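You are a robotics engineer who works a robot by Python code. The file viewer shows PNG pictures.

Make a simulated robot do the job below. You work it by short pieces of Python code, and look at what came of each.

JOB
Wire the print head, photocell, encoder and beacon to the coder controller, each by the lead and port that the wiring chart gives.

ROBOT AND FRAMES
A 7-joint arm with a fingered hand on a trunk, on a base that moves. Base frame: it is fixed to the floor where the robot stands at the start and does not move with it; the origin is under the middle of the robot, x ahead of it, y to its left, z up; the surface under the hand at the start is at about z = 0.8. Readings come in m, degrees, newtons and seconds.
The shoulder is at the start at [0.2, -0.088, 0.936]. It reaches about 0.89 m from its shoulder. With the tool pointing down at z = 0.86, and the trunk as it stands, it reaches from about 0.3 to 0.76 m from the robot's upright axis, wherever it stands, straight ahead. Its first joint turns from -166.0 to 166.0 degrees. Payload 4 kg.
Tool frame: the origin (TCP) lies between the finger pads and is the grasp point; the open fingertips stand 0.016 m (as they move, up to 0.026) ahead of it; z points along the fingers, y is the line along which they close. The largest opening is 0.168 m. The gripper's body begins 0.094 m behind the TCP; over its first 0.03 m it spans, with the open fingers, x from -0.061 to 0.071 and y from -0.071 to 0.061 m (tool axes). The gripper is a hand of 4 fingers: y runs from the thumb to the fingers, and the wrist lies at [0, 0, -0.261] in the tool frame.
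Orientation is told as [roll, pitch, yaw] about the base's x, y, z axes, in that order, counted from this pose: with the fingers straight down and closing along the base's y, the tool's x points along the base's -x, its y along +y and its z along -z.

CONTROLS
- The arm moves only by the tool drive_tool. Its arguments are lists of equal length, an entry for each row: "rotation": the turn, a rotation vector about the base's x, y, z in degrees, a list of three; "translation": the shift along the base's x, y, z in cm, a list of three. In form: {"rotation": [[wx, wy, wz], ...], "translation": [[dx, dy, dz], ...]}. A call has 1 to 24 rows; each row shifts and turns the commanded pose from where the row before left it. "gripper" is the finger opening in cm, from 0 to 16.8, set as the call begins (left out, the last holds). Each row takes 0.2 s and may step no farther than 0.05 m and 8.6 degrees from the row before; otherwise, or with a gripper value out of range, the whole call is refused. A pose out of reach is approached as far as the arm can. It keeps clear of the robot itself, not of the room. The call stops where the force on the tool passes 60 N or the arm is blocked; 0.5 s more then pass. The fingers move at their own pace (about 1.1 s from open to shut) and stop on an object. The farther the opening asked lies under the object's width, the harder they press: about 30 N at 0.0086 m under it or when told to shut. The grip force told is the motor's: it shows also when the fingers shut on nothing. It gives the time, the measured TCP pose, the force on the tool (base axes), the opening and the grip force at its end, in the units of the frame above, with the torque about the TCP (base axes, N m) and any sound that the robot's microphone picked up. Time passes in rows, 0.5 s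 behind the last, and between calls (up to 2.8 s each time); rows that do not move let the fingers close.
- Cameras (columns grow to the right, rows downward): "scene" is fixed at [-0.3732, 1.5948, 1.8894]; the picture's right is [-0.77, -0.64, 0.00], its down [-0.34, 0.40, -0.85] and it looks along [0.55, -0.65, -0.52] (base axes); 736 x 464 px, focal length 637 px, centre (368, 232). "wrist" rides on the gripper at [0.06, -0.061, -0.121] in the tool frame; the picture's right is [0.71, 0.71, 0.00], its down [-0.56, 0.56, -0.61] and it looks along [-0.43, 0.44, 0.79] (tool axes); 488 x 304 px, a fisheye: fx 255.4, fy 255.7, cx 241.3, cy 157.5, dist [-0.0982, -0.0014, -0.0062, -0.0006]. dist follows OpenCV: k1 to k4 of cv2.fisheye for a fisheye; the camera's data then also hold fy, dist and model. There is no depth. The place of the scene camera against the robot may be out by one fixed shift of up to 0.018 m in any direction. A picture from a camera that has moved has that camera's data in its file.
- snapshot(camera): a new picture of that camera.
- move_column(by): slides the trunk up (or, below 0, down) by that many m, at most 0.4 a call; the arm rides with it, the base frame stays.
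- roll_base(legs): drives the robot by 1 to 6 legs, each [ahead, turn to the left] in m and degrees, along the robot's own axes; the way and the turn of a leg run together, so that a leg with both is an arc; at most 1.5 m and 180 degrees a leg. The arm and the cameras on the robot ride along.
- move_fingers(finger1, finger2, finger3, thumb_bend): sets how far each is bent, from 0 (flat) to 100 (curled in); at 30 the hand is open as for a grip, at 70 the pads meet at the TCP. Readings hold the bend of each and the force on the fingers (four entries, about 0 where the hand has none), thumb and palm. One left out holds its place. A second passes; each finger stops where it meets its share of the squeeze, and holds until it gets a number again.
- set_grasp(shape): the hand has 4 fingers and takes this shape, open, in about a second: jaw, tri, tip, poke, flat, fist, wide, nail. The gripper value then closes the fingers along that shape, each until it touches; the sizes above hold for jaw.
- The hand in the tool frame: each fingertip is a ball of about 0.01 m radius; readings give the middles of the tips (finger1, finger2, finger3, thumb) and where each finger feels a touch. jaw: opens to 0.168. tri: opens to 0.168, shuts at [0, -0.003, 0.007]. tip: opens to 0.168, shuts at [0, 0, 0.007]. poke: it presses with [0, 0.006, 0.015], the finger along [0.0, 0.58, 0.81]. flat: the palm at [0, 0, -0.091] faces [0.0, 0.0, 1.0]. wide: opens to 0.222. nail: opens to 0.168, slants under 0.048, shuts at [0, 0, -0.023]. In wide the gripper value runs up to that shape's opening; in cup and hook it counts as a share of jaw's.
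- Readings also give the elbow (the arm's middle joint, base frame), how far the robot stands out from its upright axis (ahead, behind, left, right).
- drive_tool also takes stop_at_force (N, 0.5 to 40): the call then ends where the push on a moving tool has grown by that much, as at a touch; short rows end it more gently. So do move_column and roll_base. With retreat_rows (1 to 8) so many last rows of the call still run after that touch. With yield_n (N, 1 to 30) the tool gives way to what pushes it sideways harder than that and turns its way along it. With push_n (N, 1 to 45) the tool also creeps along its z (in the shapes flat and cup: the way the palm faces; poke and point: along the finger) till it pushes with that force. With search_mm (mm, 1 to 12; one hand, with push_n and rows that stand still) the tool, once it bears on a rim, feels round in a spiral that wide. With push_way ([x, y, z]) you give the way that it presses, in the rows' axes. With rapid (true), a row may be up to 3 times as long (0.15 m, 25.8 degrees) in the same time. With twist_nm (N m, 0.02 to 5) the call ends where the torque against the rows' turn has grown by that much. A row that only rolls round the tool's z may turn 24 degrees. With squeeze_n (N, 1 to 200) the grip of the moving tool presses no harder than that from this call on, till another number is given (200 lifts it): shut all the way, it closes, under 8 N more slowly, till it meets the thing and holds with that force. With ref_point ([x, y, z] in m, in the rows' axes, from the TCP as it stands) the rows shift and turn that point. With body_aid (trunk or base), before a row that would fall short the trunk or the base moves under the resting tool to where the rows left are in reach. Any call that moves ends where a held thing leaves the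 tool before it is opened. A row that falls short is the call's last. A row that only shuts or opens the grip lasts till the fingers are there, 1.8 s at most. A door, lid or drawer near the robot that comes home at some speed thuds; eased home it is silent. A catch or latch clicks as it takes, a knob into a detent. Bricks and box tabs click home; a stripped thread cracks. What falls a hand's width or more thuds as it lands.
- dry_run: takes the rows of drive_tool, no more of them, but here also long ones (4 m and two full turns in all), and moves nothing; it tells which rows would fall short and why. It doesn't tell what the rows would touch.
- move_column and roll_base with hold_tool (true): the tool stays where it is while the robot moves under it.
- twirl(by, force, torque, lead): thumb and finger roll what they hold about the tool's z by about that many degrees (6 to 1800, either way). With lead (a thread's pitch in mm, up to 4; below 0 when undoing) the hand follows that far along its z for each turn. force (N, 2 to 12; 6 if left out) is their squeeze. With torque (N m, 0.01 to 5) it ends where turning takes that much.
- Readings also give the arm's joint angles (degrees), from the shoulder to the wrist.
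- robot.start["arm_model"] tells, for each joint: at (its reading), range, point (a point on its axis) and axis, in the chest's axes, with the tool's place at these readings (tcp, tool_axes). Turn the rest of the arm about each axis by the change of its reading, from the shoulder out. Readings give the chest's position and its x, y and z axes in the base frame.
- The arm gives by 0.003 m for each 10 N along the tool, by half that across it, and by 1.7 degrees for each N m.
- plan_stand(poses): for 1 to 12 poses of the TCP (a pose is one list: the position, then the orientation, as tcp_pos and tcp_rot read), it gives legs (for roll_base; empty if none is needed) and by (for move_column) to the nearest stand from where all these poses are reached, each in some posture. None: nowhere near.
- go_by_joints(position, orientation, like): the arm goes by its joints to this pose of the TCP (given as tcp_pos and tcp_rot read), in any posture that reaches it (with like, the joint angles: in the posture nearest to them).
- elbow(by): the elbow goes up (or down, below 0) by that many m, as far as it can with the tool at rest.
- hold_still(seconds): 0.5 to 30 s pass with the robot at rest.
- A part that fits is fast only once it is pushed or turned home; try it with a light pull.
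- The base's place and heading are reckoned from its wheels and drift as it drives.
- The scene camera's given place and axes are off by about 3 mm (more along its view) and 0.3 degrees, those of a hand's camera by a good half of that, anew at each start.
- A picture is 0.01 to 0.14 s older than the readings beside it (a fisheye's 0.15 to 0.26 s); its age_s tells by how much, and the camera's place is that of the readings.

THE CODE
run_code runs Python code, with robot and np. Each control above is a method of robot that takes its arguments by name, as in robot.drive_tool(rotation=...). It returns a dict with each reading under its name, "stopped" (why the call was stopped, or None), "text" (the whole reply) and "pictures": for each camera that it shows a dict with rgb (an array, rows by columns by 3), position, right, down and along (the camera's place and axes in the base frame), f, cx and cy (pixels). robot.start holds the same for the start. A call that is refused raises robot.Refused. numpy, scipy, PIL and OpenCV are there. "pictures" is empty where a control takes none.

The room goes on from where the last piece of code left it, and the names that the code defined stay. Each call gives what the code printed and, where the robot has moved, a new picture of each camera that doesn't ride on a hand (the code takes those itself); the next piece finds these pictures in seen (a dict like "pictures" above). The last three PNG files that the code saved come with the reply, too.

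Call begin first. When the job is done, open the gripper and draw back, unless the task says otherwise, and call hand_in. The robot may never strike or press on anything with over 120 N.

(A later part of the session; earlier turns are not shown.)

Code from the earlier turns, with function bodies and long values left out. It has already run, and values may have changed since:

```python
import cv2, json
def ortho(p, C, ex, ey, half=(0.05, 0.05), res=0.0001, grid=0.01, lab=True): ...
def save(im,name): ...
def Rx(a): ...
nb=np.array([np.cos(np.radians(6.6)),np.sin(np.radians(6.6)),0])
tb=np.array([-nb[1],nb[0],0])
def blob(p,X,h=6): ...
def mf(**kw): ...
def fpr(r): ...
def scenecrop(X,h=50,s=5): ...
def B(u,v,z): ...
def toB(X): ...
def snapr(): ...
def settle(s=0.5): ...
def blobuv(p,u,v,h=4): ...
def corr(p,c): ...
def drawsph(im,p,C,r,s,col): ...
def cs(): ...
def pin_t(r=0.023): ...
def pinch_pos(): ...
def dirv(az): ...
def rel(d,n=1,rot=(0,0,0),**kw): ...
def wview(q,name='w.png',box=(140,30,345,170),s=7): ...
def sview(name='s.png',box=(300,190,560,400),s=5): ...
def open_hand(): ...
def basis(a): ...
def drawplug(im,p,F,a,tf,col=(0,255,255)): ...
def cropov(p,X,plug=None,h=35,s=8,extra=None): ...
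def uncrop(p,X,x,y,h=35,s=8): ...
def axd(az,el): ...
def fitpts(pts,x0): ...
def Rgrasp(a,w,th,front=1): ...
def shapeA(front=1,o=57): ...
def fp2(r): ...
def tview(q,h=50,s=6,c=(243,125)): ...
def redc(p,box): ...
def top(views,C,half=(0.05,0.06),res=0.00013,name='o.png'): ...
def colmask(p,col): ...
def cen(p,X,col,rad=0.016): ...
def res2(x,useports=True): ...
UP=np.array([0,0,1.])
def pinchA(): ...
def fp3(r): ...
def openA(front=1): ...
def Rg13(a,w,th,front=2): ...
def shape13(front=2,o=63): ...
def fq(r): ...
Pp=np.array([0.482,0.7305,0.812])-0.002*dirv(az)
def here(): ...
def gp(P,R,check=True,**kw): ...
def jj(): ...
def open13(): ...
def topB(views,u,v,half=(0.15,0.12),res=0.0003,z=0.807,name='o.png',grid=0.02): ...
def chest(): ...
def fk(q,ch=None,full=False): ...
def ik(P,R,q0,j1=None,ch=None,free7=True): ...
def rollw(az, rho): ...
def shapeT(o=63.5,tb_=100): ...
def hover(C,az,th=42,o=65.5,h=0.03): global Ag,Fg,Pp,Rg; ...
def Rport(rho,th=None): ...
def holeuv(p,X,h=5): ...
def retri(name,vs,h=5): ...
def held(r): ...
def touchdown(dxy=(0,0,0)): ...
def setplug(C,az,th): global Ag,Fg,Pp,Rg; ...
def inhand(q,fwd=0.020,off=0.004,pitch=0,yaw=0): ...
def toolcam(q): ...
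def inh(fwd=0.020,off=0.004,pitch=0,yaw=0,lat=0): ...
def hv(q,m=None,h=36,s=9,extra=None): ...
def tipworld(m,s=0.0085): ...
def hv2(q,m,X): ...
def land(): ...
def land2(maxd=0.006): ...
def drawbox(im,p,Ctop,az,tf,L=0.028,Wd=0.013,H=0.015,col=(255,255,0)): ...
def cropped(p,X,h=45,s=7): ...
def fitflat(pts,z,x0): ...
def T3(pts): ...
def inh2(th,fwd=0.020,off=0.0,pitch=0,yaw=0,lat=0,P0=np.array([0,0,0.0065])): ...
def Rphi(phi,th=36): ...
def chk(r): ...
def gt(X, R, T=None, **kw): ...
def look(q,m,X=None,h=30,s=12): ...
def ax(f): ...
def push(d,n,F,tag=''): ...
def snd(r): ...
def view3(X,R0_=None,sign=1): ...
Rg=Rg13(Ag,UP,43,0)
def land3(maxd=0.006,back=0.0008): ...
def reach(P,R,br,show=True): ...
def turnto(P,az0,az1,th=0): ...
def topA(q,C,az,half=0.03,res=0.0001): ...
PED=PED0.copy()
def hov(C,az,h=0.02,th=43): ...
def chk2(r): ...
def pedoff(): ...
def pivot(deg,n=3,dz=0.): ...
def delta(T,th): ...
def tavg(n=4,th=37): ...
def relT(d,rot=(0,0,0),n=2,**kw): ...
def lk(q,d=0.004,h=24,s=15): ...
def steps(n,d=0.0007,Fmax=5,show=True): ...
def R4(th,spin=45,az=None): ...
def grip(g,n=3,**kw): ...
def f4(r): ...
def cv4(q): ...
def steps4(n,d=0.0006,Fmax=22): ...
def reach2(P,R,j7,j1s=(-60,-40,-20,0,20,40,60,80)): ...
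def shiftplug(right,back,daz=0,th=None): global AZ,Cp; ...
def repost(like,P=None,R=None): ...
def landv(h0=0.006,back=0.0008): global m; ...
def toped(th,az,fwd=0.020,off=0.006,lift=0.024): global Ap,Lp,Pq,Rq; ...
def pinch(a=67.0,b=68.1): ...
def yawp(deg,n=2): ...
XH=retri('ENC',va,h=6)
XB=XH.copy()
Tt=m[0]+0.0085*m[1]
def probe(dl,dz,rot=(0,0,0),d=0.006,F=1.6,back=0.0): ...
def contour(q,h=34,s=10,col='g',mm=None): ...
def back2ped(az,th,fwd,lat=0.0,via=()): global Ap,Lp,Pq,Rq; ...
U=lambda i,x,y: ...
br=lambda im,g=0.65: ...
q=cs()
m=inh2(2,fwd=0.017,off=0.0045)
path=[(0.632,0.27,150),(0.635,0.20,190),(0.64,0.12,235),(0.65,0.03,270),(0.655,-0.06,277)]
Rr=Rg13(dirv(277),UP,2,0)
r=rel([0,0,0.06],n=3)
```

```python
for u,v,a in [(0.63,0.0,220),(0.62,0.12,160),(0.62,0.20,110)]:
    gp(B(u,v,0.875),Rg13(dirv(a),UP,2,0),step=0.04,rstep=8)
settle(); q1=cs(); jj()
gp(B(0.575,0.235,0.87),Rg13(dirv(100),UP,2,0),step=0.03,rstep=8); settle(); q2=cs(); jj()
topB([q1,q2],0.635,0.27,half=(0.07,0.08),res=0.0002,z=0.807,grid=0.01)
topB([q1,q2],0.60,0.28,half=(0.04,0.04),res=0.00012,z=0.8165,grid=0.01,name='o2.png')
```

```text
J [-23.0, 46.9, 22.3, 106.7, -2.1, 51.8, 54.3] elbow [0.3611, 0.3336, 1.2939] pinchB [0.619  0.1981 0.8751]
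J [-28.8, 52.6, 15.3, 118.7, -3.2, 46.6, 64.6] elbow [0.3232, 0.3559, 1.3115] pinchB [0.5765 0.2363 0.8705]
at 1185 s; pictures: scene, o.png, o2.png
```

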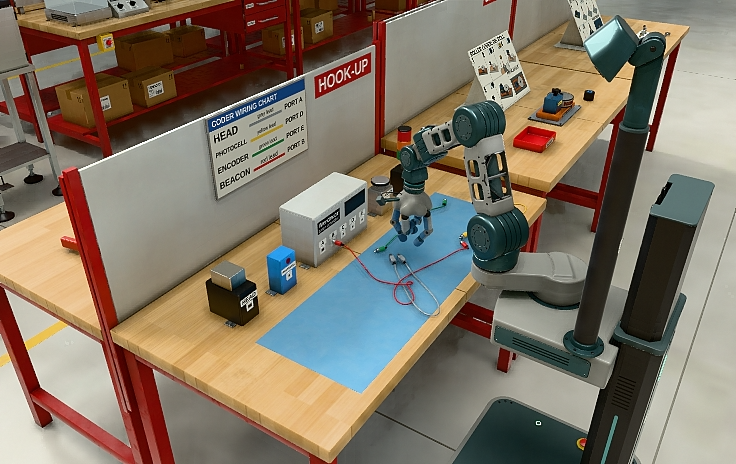

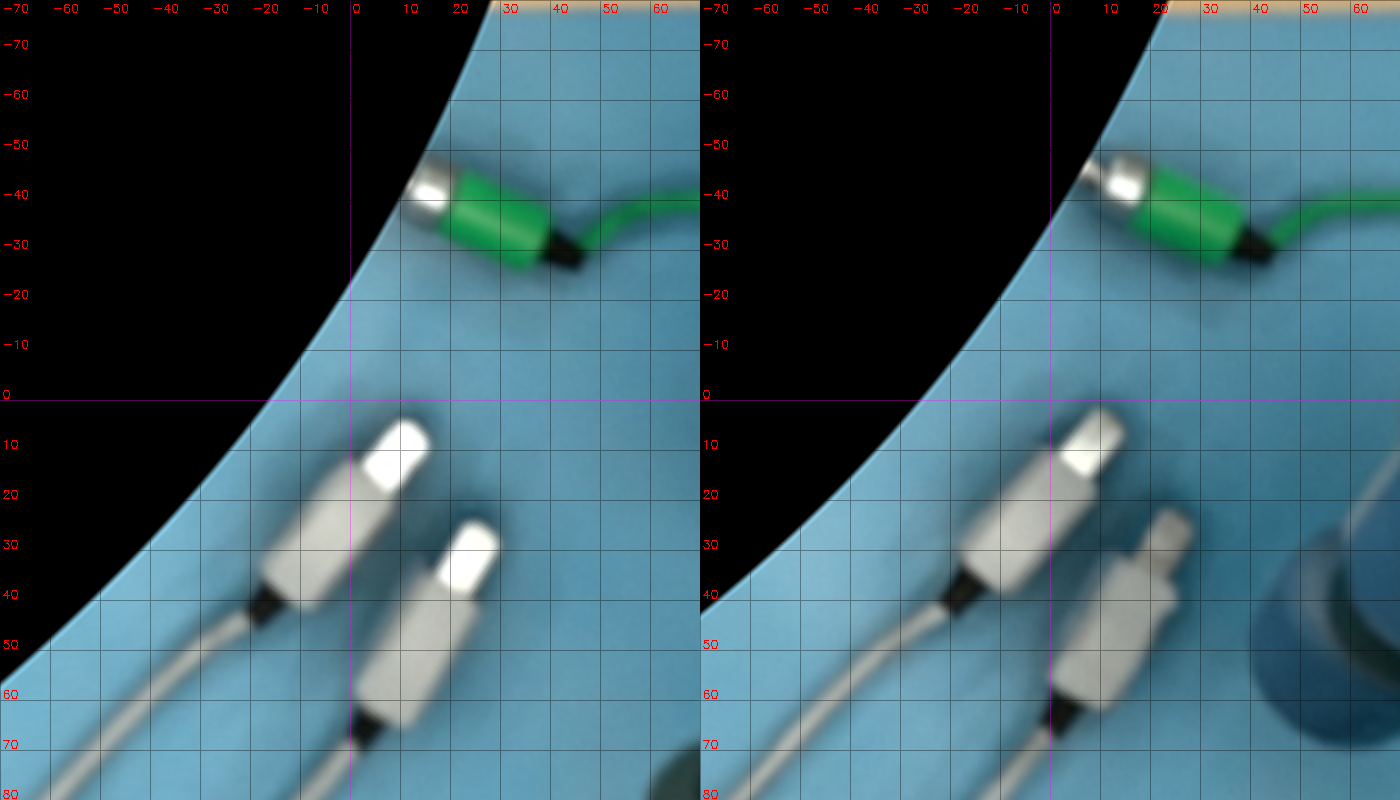

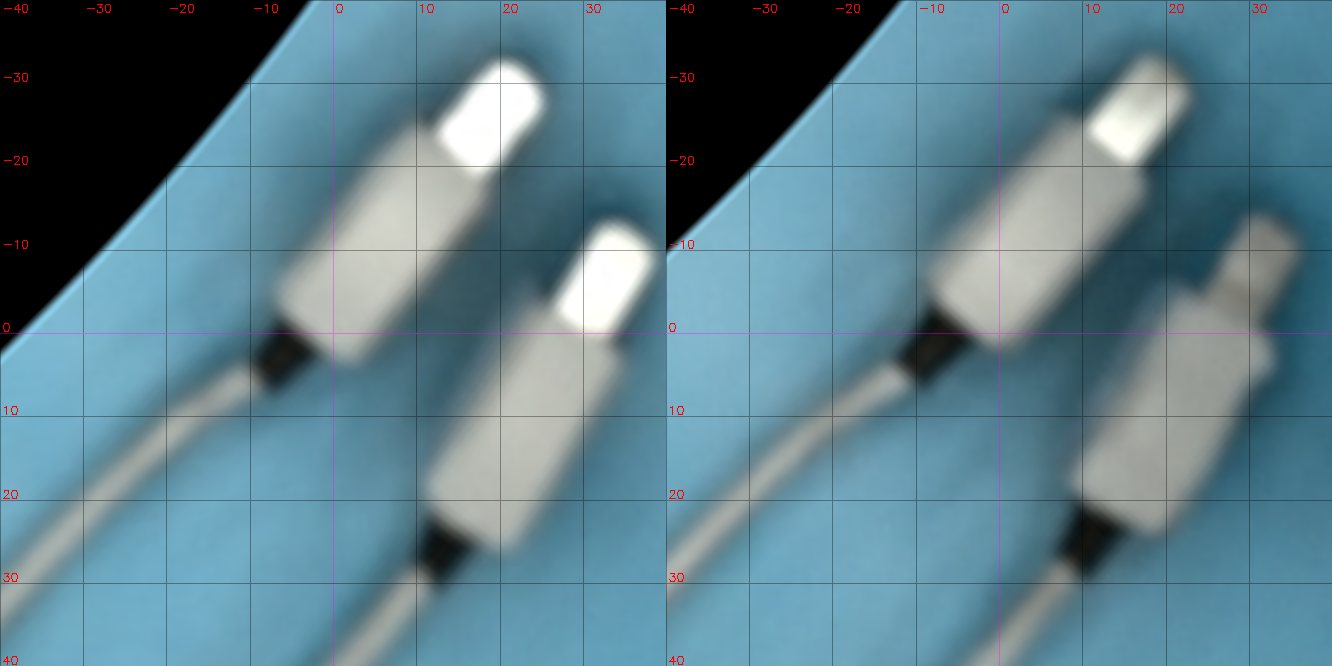

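```python
G1=B(0.6116,0.2748,0.8165); G2=B(0.5895,0.2583,0.8165)
Rh=Rg13(dirv(152),UP,0,0); n62=dirv(62)
gap=G2+0.0132*n62
Ph=gap-0.0215*n62
gp(Ph+[0,0,0.04],Rh,rstep=8); gp(Ph+[0,0,0.016],Rh,step=0.01); r=settle(); fq(r); q=cs(); jj()
save(br(cv2.resize(topA(q,G2,152,0.045),(900,900))),'c.png')
```

```text
t=1187.9 f1=(20.5,6.4) f3=(-19.3,7.1) F=0.1,0.0 oth=0.1,0.0 grip=0.0 ext=[-0.3, 0.2, -0.5] touch=None,None 
J [-27.6, 45.7, 20.2, 120.5, 0.0, 39.6, 16.4] elbow [0.3501, 0.3564, 1.2993] pinchB [0.5834 0.251  0.8324]
at 1188 s; pictures: scene, c.png
```

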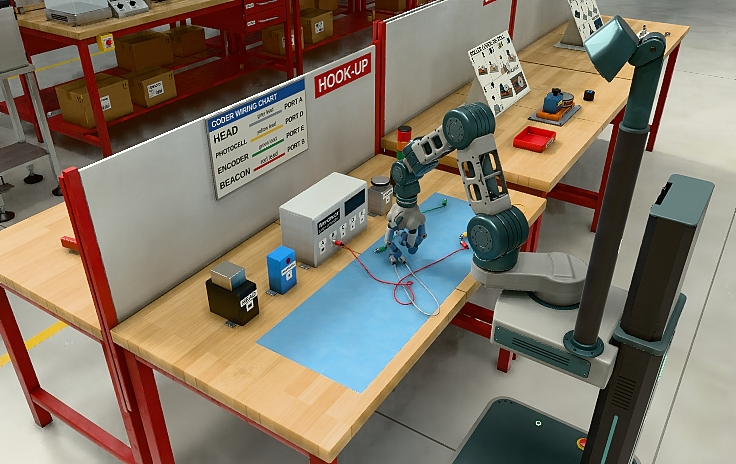

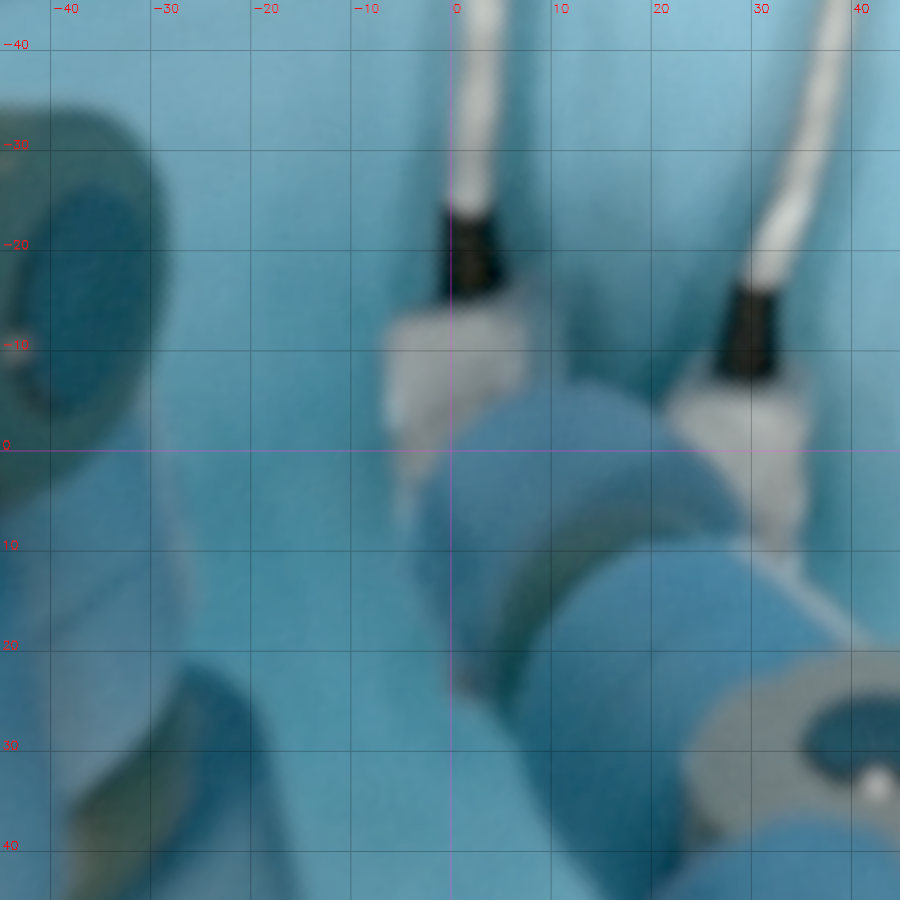

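```python
gp(Ph+0.002*n62+[0,0,0.011],Rh,step=0.003)
r=rel([0,0,-0.003],n=4,stop_at_force=1.6); fq(r)
r=rel(-0.006*n62+[0,0,-0.005],n=6,stop_at_force=3); fq(r)
r=rel(-0.004*n62+[0,0,-0.006],n=4,stop_at_force=3); fq(r)
r=rel(-0.014*n62,n=5,stop_at_force=3); fq(r); print(toB(here()))
r=rel(0.003*n62+[0,0,0.004],n=1); r=rel([0,0,0.035],n=3); 
gp(B(0.575,0.235,0.87),Rg13(dirv(130),UP,2,0),step=0.03,rstep=8); settle(); q2=cs()
topB([q2],0.60,0.26,half=(0.06,0.06),res=0.00012,z=0.8165,grid=0.01,name='o2.png')
```

```text
t=1189.6 f1=(20.5,6.4) f3=(-19.3,7.1) F=0.1,0.0 oth=0.1,0.0 grip=0.1 ext=[-1.1, -0.1, -0.2] touch=None,None 
t=1191.6 f1=(18.4,5.4) f3=(-19.3,7.1) F=0.5,0.0 oth=0.0,0.0 grip=0.1 ext=[0.8, -0.2, 0.2] touch=[0.0125, -0.0003, 0.0122],None stopped in row 6: the force on the tool changed by as much as was asked; the commanded pose now lies on the row's line, as far along as the tool got
t=1192.8 f1=(19.7,6.5) f3=(-19.3,7.1) F=0.1,0.0 oth=0.0,0.0 grip=0.3 ext=[-0.7, 0.9, 0.1] touch=None,None 
t=1194.1 f1=(19.7,6.5) f3=(-19.3,7.1) F=0.1,0.0 oth=0.0,0.0 grip=0.1 ext=[0.1, -0.2, -0.4] touch=None,None 
[0.5745 0.2339 0.8144]
at 1197 s; pictures: scene, o2.png
```

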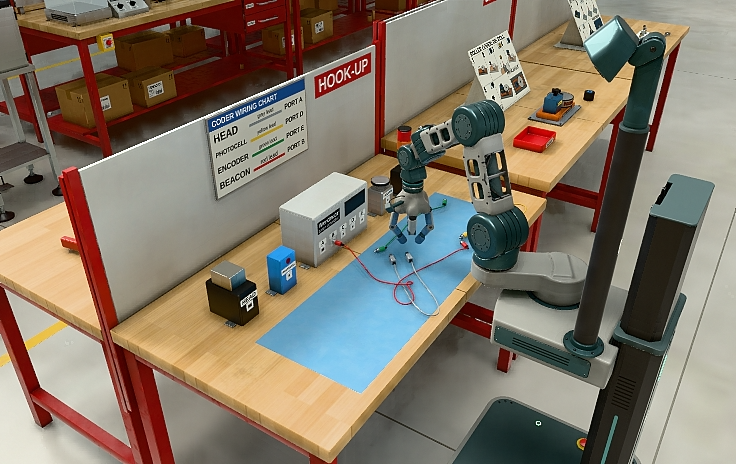

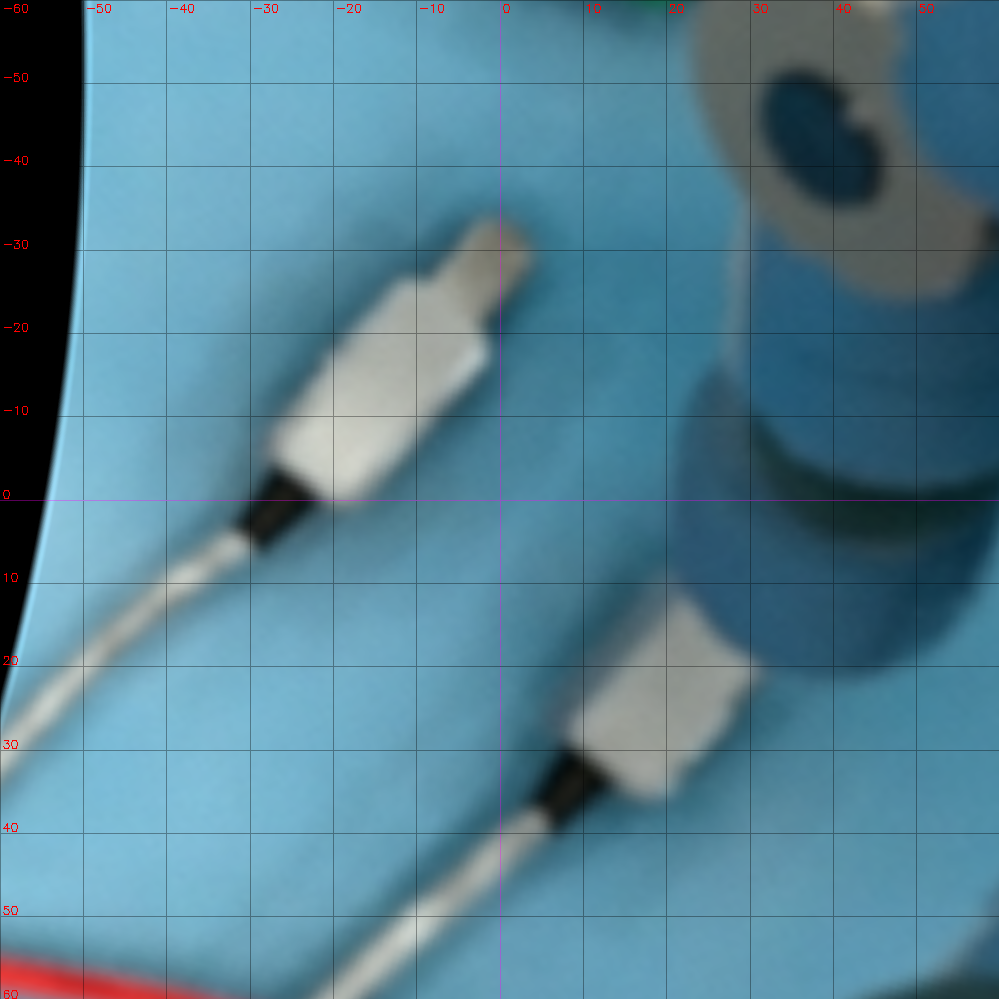

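```python
PED=B(0.613,0.276,0.8165)
gp(PED+[0,0,0.03],Rg13(dirv(148),UP,4,0)); gp(PED+[0,0,0.014]-0.004*dirv(58),Rg13(dirv(148),UP,4,0),step=0.006); settle(); qp=cs()
save(br(cv2.resize(topA(qp,PED,148,0.035),(700,700))),'o2.png')
rel([0,0,0.03],n=2)
Cgb=B(0.635+0.038,0.27-0.0245,0.807)
q=hov(Cgb,76,h=0.016,th=6)
```

```text
J [-25.4, 45.6, 34.3, 99.0, -8.9, 46.0, 96.2] elbow [0.4023, 0.3366, 1.2649] pinchB [0.6714 0.2443 0.8261]
t=1205.6 f1=(19.7,6.5) f3=(-19.3,7.1) F=0.0,0.0 oth=0.0,0.0 grip=0.1 ext=[0.0, 0.1, -0.9] touch=None,None
at 1206 s; pictures: scene, o2.png, c.png
```

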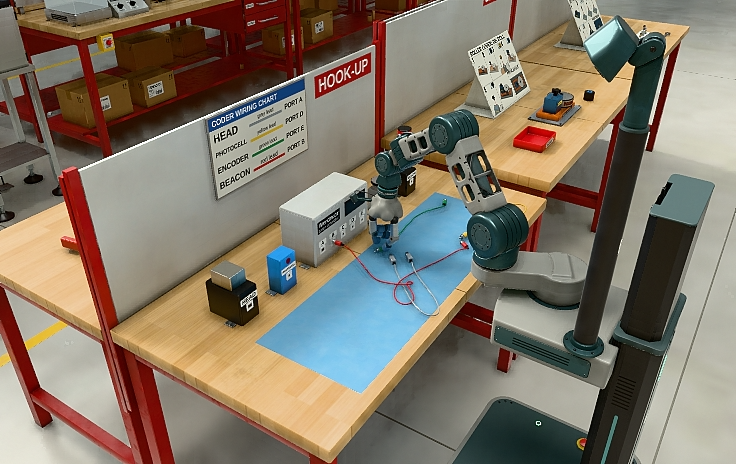

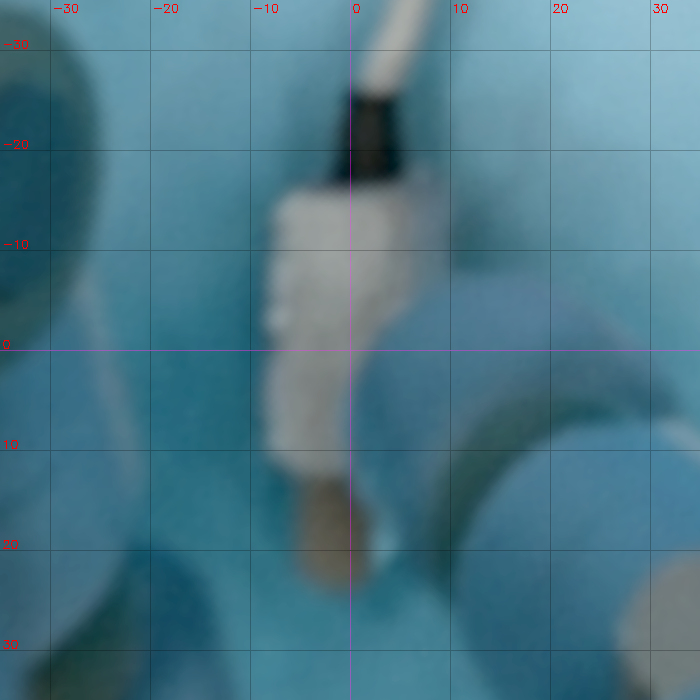

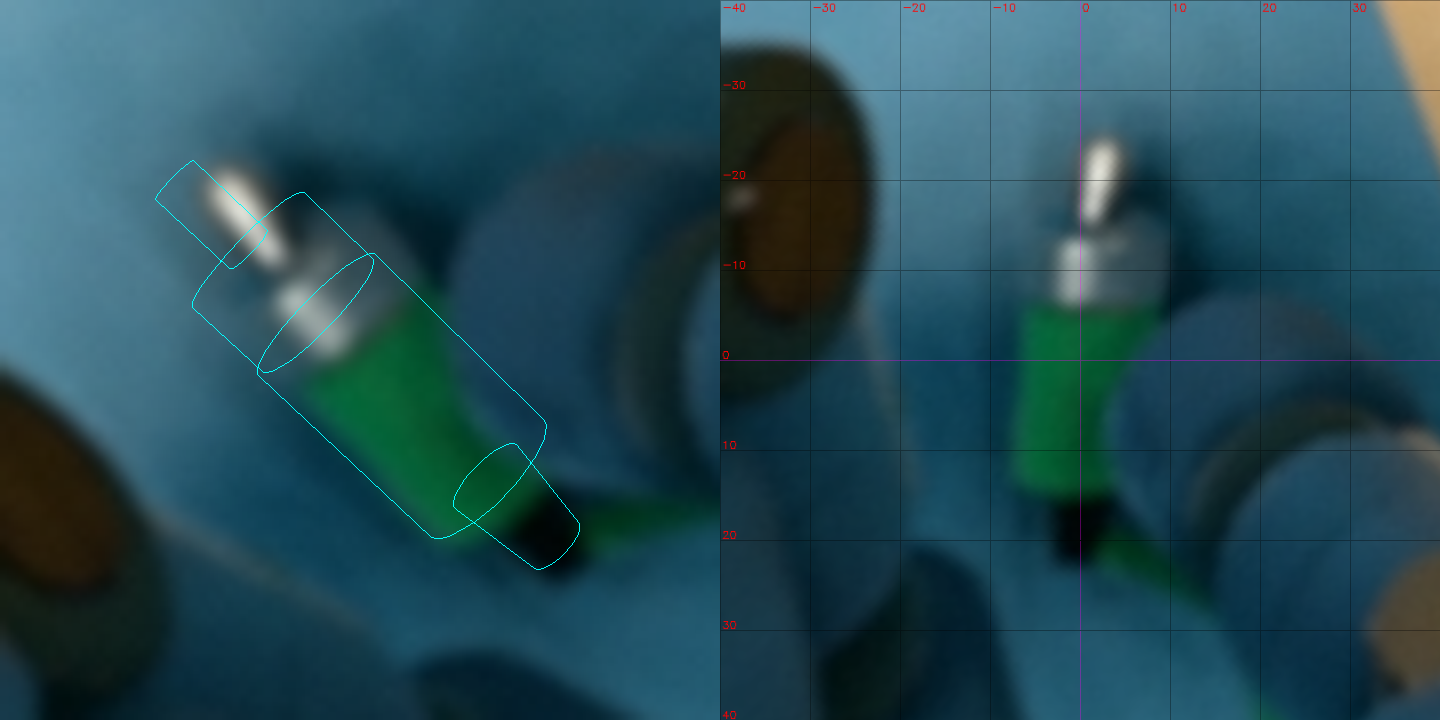

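```python
PED=PED+0.0015*dirv(238)+0.0018*dirv(148); print(toB(PED))
az,t=shiftplug(1.0,4.2,-4,th=1)
def pick(b=68.2,lift=0.026):
    gp(Pp+[0,0,0.012],Rg,step=0.008); mf(finger1=66,finger3=66)
    gp(Pp+[0,0,0.004],Rg,step=0.004); land3(0.007,0.0005)
    r=pinch(67.0,b)
    r=rel([0,0,0.004],n=2); chk2(r)
    if lift: r=rel([0,0,lift],n=4); chk2(r)
    return cs()
q=pick()
m=inh2(1,fwd=0.020,off=0.0045)
save(br(hv(q,m,h=40,s=9)),'c.png')
```

```text
[0.6107 0.276  0.8165]
t=1210.5 f1=(17.5,6.3) f3=(-18.1,7.0) F=0.3,0.3 oth=0.0,0.0 grip=0.5 ext=[0.1, 0.1, 0.5] touch=[0.0173, 0.0055, 0.018],None stopped in row 8: the force on the tool changed by as much as was asked; the commanded pose now lies on the row's line, as far along as the tool got
t=1211.5 f1=(18.3,7.8) f3=(-18.1,7.0) F=0.0,0.0 oth=0.0,0.0 grip=0.0 ext=[0.0, -0.3, -0.3] touch=None,None 
landed [-2.7 -2.  -0.3]
t=1212.4 f1=(16.1,6.8) f3=(-15.9,7.2) F=0.0,0.2 oth=0.0,0.1 grip=0.2 ext=[0.0, 0.0, 1.0] touch=None,None 
t=1213.7 f1=(14.2,7.4) f3=(-13.9,6.2) F=2.6,2.5 oth=0.1,0.0 grip=2.3 ext=[0.3, -0.3, -0.2] touch=[0.0073, -0.0002, 0.0098],[-0.0071, 0.0009, 0.0093] 
t=1214.7 f1=(13.3,5.9) f3=(-13.9,6.2) F=2.6,2.7 oth=0.0,0.0 grip=2.4 ext=[0.0, -1.0, 0.1] touch=[0.0056, -0.0001, 0.0088],[-0.0071, 0.0, 0.0094] 
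t=1215.9 f1=(13.3,5.9) f3=(-13.9,6.2) F=2.5,2.9 oth=0.1,0.0 grip=2.6 ext=[-0.1, 0.8, -0.8] touch=[0.0058, 0.0006, 0.0089],[-0.0067, 0.0002, 0.0098]
at 1216 s; pictures: scene, c.png
```

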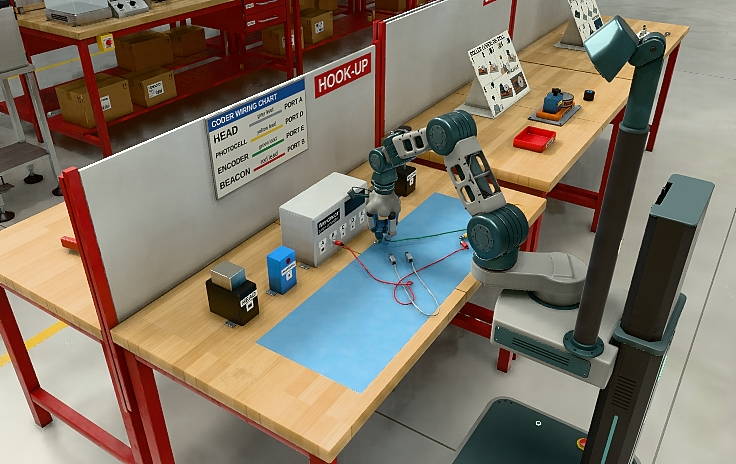

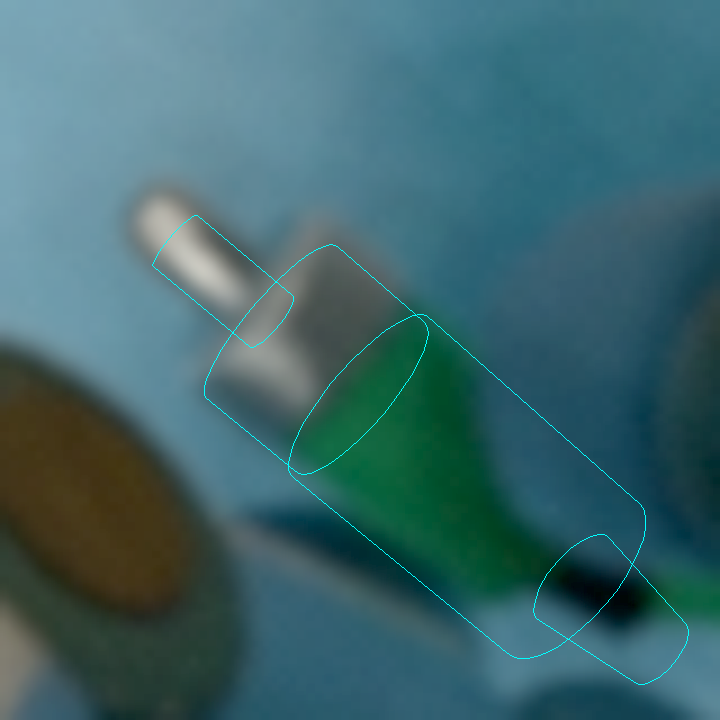

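```python
p=sview('s.png',box=(360,180,520,300),s=8)
```

```text
at 1216 s; pictures: s.png
```

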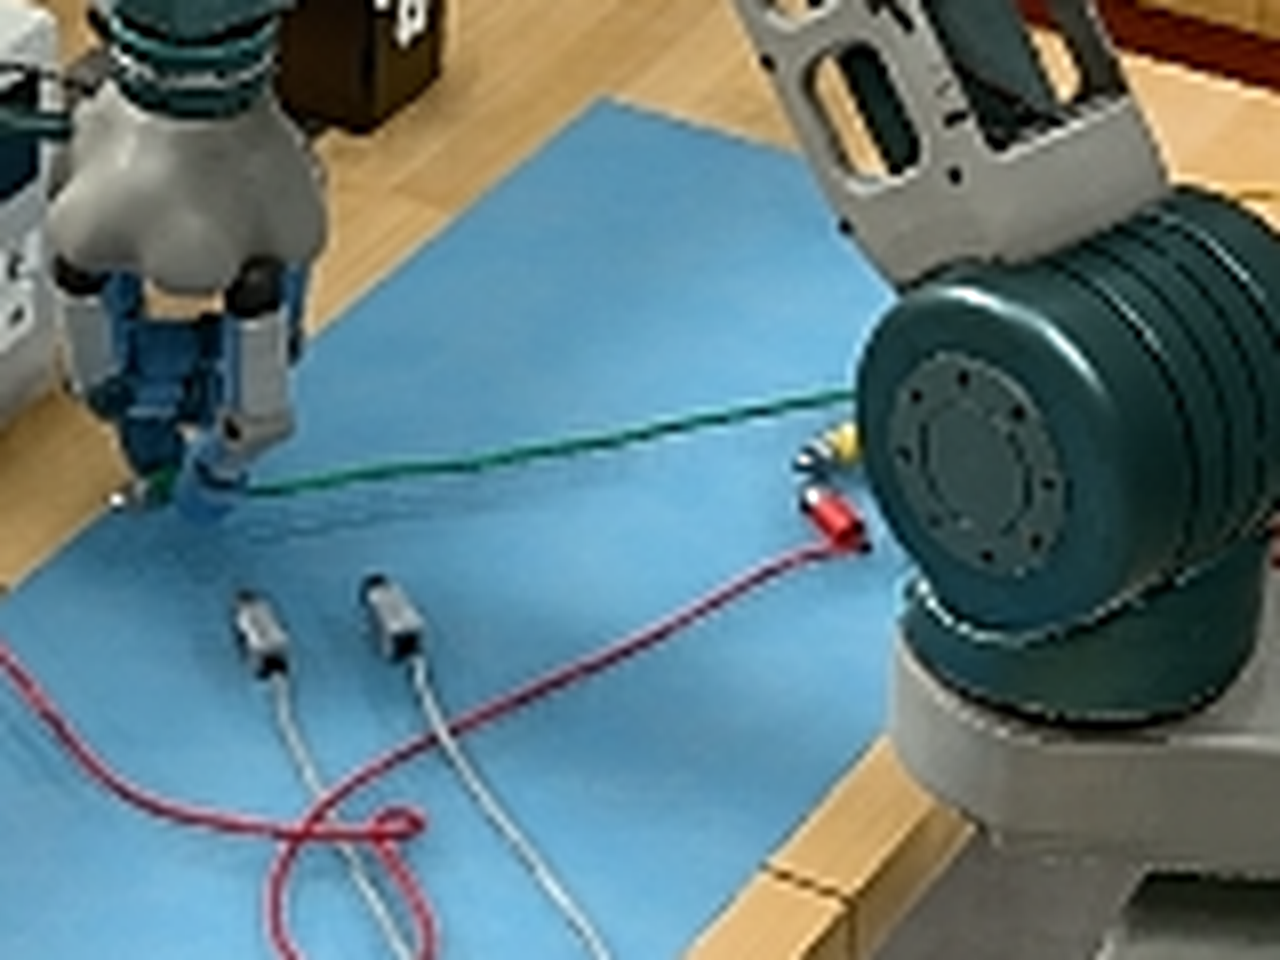

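```python
chk2(gp(B(0.665,0.29,0.848),Rg13(dirv(110),UP,2,0),step=0.015,rstep=7))
chk2(gp(B(0.65,0.305,0.848),Rg13(dirv(140),UP,2,0),step=0.015,rstep=7))
chk2(gp(B(0.66,0.245,0.843),Rg13(dirv(146.5),UP,2,0),step=0.015,rstep=7))
toped(2,146.5,fwd=0.0225,off=0.0048,lift=0.0001)
q=cs(); m=inh2(2,fwd=0.0225,off=0.0048)
save(br(np.hstack([hv(q,m,h=40,s=9),cv2.resize(topA(q,PED,146.5,0.04),(720,720))])),'c.png'); p=sview('s.png',box=(360,200,500,300),s=8)
```

```text
t=1217.6 f1=(13.3,5.9) f3=(-13.9,6.2) F=2.5,2.7 oth=0.0,0.1 grip=2.6 ext=[-0.7, 0.1, 0.6] touch=[0.0062, 0.0001, 0.0083],[-0.0071, 0.0001, 0.0094] 
t=1219.4 f1=(13.3,5.9) f3=(-13.9,6.2) F=2.5,2.7 oth=0.1,0.0 grip=2.7 ext=[-0.6, -0.3, 0.9] touch=[0.0063, 0.0003, 0.0087],[-0.0071, -0.0002, 0.0098] 
t=1221.2 f1=(13.3,5.9) f3=(-13.9,6.2) F=2.4,2.8 oth=0.0,0.0 grip=2.5 ext=[0.9, -0.3, -0.7] touch=[0.0058, 0.0003, 0.0089],[-0.0062, 0.0, 0.0099] 
t=1221.9 f1=(13.3,5.9) f3=(-13.9,6.2) F=2.5,2.6 oth=0.0,0.0 grip=3.1 ext=[-0.1, 0.0, -0.2] touch=[0.0055, -0.0004, 0.0091],[-0.0072, 0.0001, 0.0101] 
t=1223.0 f1=(13.3,5.9) f3=(-13.9,6.2) F=2.5,2.7 oth=0.0,0.0 grip=2.6 ext=[-0.4, -0.6, -0.3] touch=[0.006, -0.0007, 0.0093],[-0.0063, 0.0, 0.0096] 
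t=1224.8 f1=(13.3,5.9) f3=(-13.9,6.2) F=3.0,3.3 oth=0.1,0.0 grip=2.5 ext=[1.0, -0.3, 0.9] touch=[0.0061, 0.0006, 0.0091],[-0.0065, -0.0002, 0.0091] stopped in row 6: the force on the tool changed by as much as was asked; the commanded pose now lies on the row's line, as far along as the tool got
ped [-5.7  0.6  5.1]
at 1225 s; pictures: scene, c.png, s.png
```

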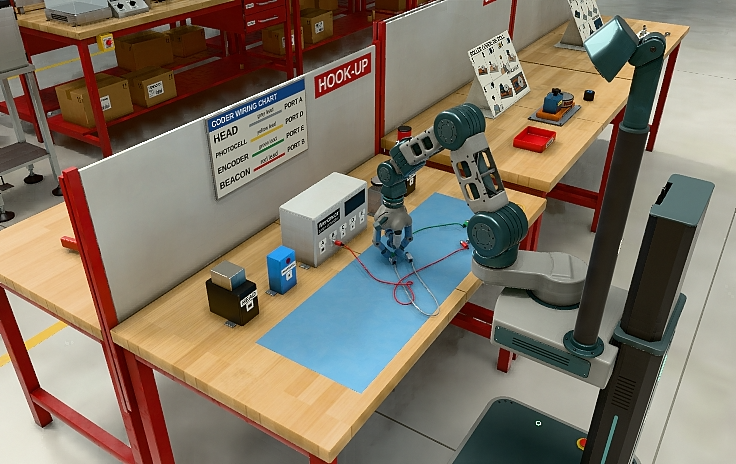

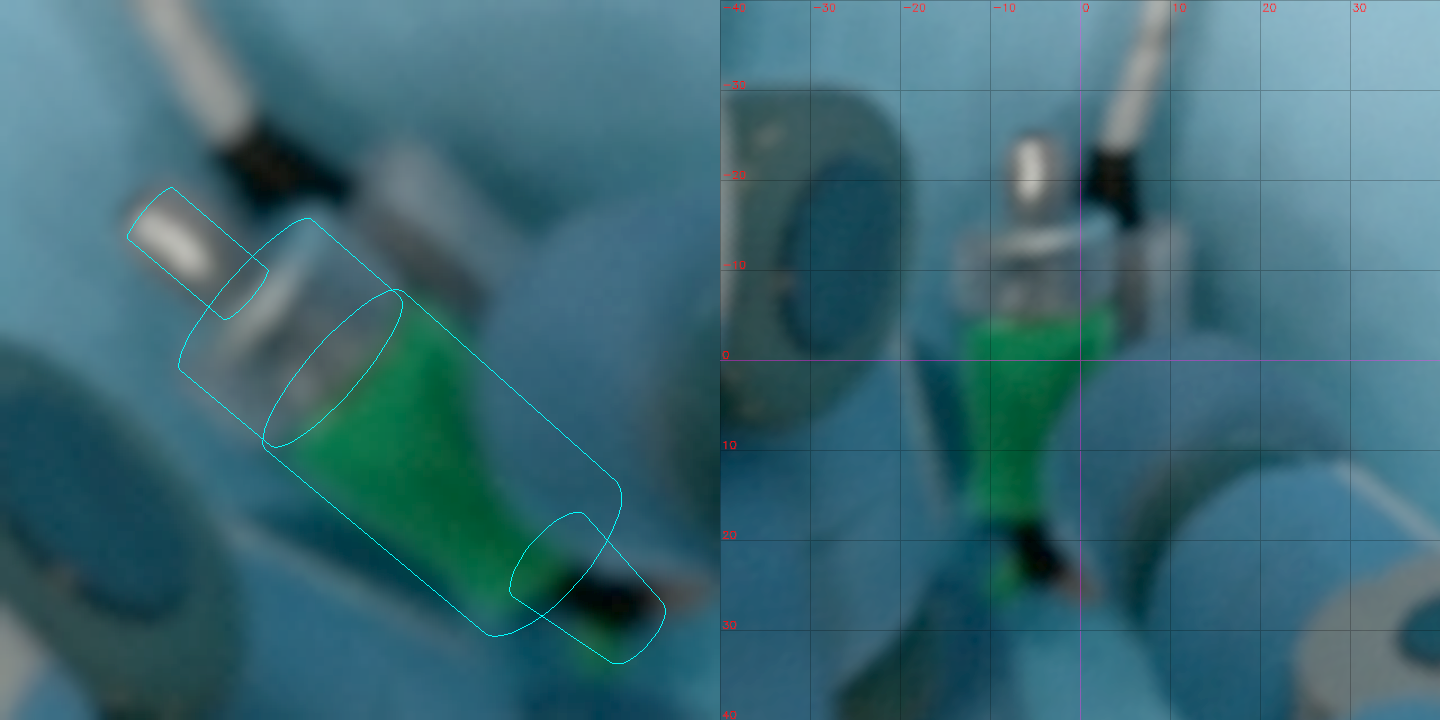

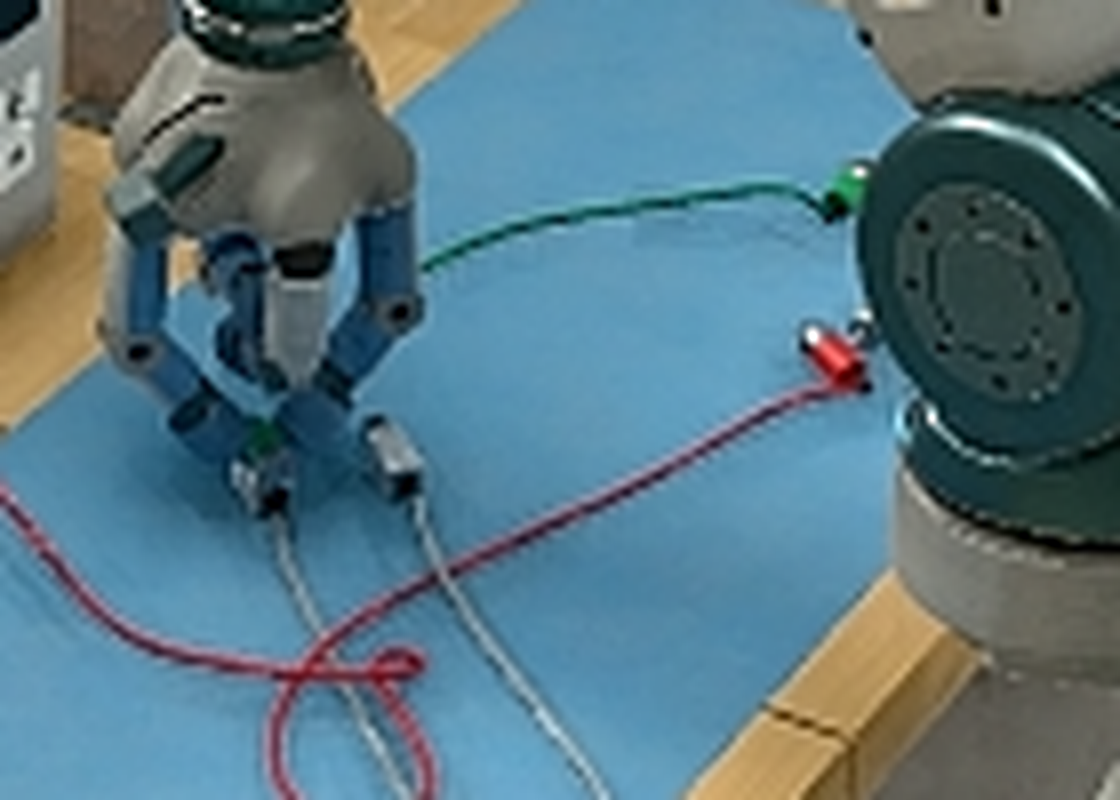

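```python
r=mf(finger1=66.9,finger3=66.9); fq(r)
r=pivot(16,n=2,dz=-0.0046); fq(r); print(pedoff()); qa=cs()
r=pivot(17,n=2,dz=0); fq(r); print(pedoff())
r=mf(finger1=68.3,finger3=68.3); fq(r); T=tavg(3,35); q=cs(); print(pedoff())
m=inh2(35,fwd=0.0225,off=0)
save(br(np.hstack([hv(qa,inh2(18,fwd=0.0225),h=40,s=9),hv(q,m,h=40,s=9)])),'c.png')
```

```text
t=1225.7 f1=(19.3,5.4) f3=(-17.8,7.4) F=0.0,0.1 oth=0.1,0.0 grip=0.1 ext=[-0.5, -0.3, -0.4] touch=None,None 
t=1226.6 f1=(18.1,5.4) f3=(-17.8,7.4) F=0.1,0.0 oth=0.0,0.0 grip=0.0 ext=[0.4, 0.7, 0.3] touch=None,None 
[-4.9  0.6 -0. ]
t=1227.4 f1=(18.1,5.4) f3=(-17.8,7.4) F=0.0,0.0 oth=0.0,0.0 grip=0.0 ext=[0.1, 1.2, 0.8] touch=None,None 
[-4.5  1.2  0.2]
t=1228.7 f1=(13.2,8.1) f3=(-14.0,8.3) F=5.1,4.9 oth=0.0,0.0 grip=5.4 ext=[0.3, 0.1, 1.2] touch=[0.0078, 0.0006, 0.0076],[-0.007, 0.0005, 0.0067] 
t=1230.2 f1=(13.8,7.3) f3=(-14.5,7.5) F=4.9,5.1 oth=0.0,0.0 grip=4.8 ext=[-1.3, 0.4, -0.1] touch=[0.0066, 0.0001, 0.0079],[-0.0067, 0.0002, 0.0072] 
touch mean [ 6.87 -0.03  7.87 -6.93  0.13  7.2 ] tipz 7.4 shallow~ 0.2
[-4.7  1.6 -0.3]
at 1230 s; pictures: scene, c.png
```

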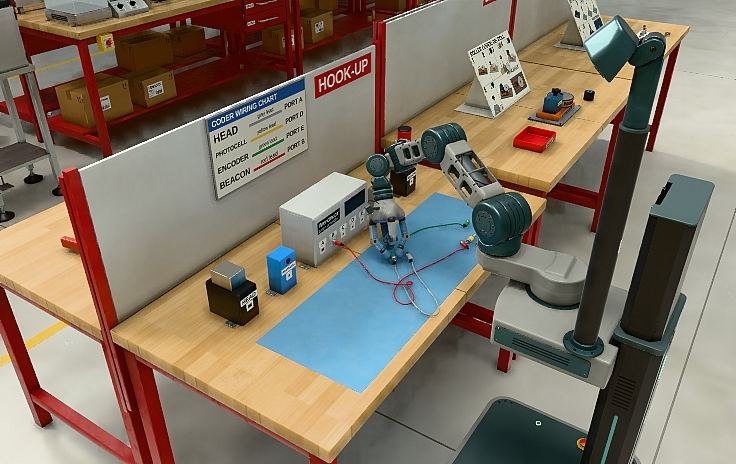

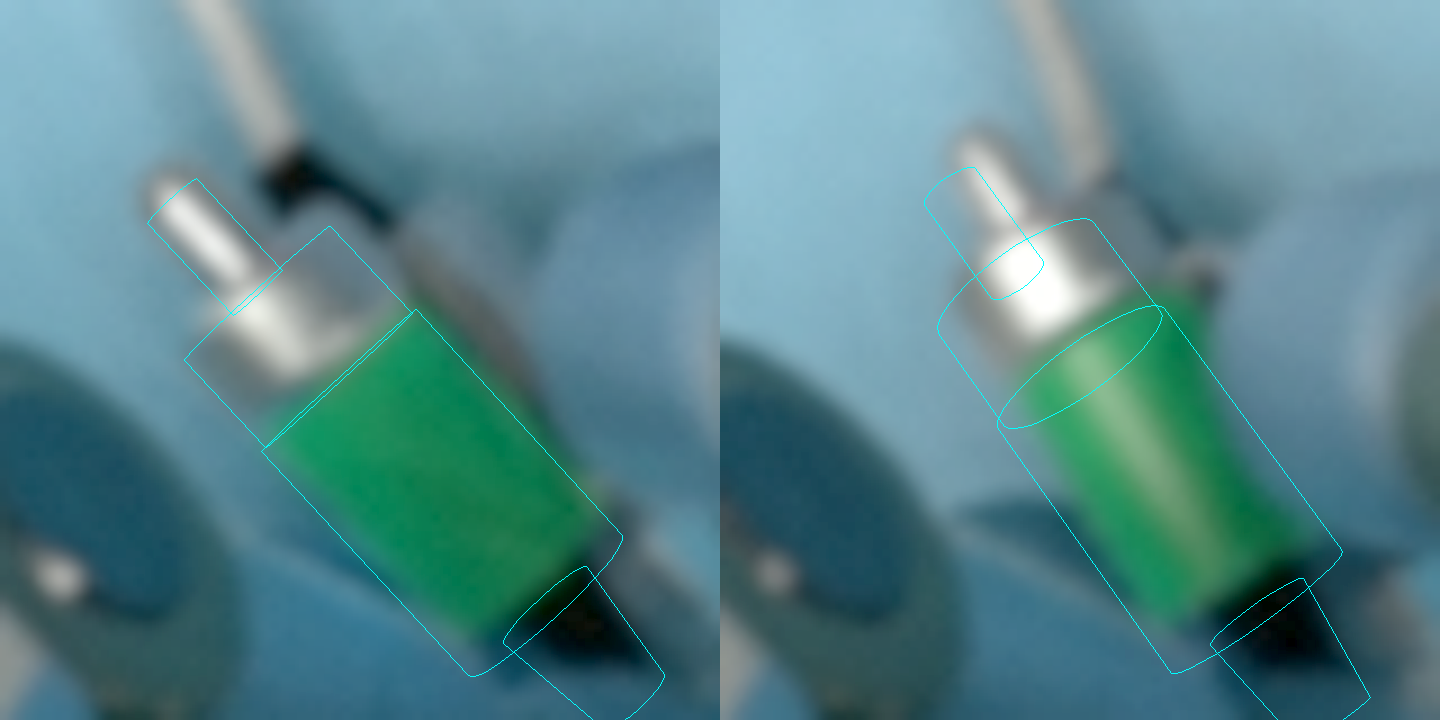

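```python
r=mf(finger1=68.9,finger3=68.9); fq(r)
r=rel([0,0,0.004],n=2); chk2(r); r=rel([0,0,0.03],n=3); chk2(r); T=tavg(2,35); q=cs(); jj()
m=inh2(35,fwd=0.023,yaw=-6,P0=np.array([0,0,0.0072]))
save(br(np.hstack([hv(q,m,h=40,s=9),hv(q,None,h=40,s=9)]),0.8),'c.png')
print(toB(XH),toB(XB),Tt)
```

```text
t=1231.1 f1=(13.8,7.3) f3=(-14.9,6.2) F=3.1,3.2 oth=0.1,0.0 grip=2.6 ext=[0.0, -0.2, 0.2] touch=[0.0065, 0.0, 0.0073],[-0.0067, -0.0004, 0.0067] 
t=1232.0 f1=(15.4,7.8) f3=(-14.9,6.2) F=3.1,3.0 oth=0.0,0.1 grip=2.6 ext=[-0.3, -1.3, -0.6] touch=[0.0075, 0.0004, 0.0074],[-0.0076, 0.0003, 0.007] 
t=1233.1 f1=(13.8,7.3) f3=(-14.9,6.2) F=3.1,3.1 oth=0.0,0.0 grip=3.0 ext=[-0.1, 1.1, -0.4] touch=[0.0073, -0.0006, 0.0066],[-0.0071, -0.0007, 0.0068] 
t=1234.3 f1=(13.8,7.3) f3=(-14.9,6.2) F=3.0,3.2 oth=0.0,0.0 grip=2.8 ext=[-0.2, 0.5, 0.0] touch=[0.0074, -0.0004, 0.007],[-0.0068, -0.0008, 0.0072] 
touch mean [ 7.4  -0.1   7.45 -7.15 -0.5   6.9 ] tipz 6.8 shallow~ 0.3
J [15.5, 1.4, 56.9, 68.7, -77.2, 76.6, 96.2] elbow [0.4902, 0.2184, 1.1814] pinchB [0.6117 0.2717 0.8569]
[0.78   0.0319 0.8497] [0.78   0.0319 0.8497] [ 0.0019 -0.0253  0.0246]
at 1234 s; pictures: scene, c.png
```

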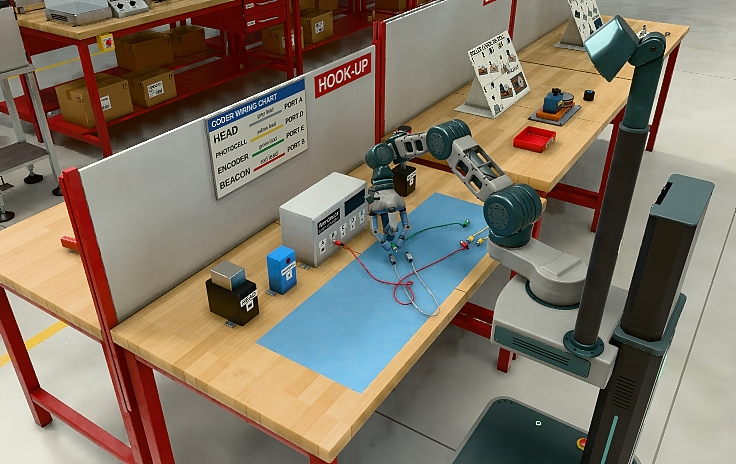

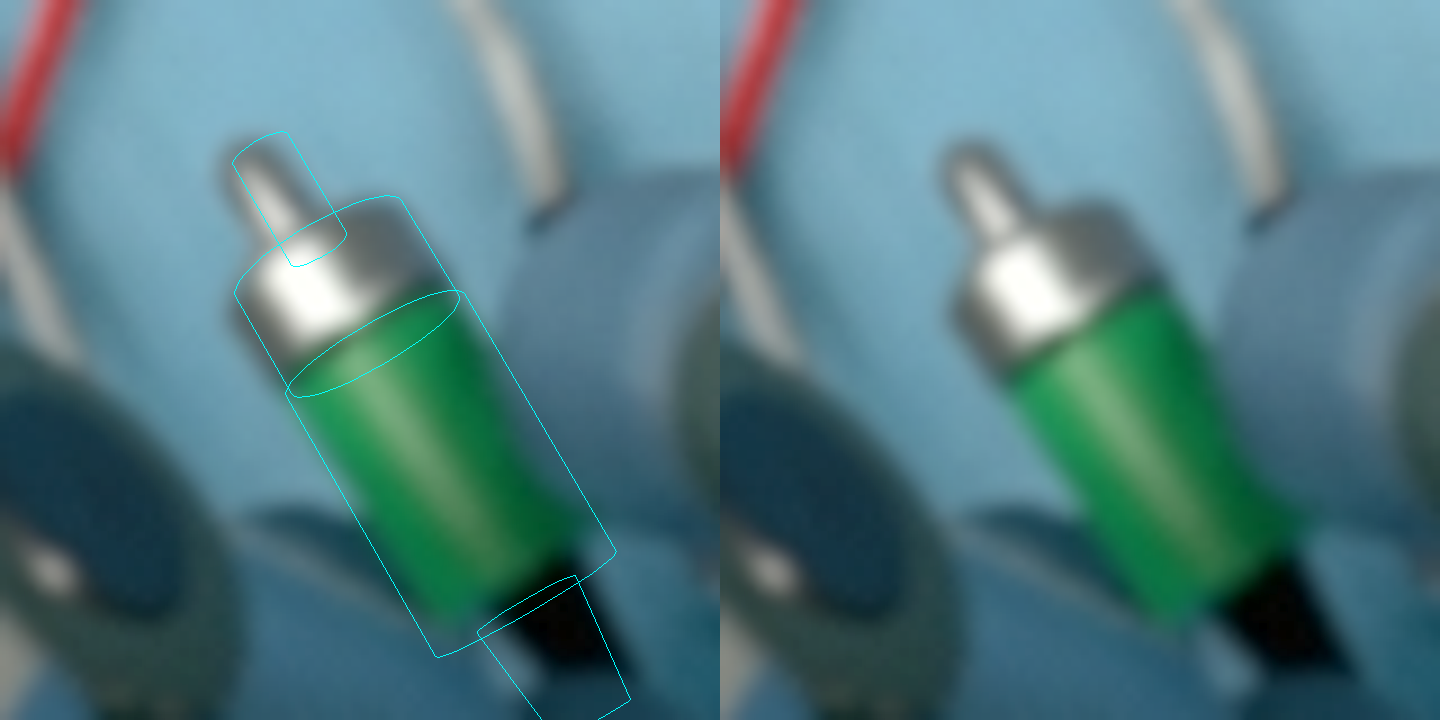

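```python
r=rel([0,0,-0.028],n=3); r=rel([0,0,-0.005],n=4); print(pedoff())
r=mf(finger1=69.5,finger3=69.5); fq(r); r=settle(); fq(r); print(r['bend'])
```

```text
[-5.6  0.8  1.1]
t=1237.3 f1=(13.5,7.9) f3=(-15.1,9.4) F=8.3,8.3 oth=0.0,0.1 grip=7.5 ext=[0.2, 0.2, 0.5] touch=[0.0063, -0.0005, 0.0089],[-0.0074, 0.0, 0.0099] 
t=1237.8 f1=(13.5,7.9) f3=(-15.1,9.4) F=8.6,8.3 oth=0.0,0.1 grip=8.4 ext=[0.3, -0.2, 1.2] touch=[0.006, -0.0001, 0.0085],[-0.0074, -0.0002, 0.0092] 
[68.0, 100.0, 67.0, 99.0]
at 1238 s; pictures: scene
```

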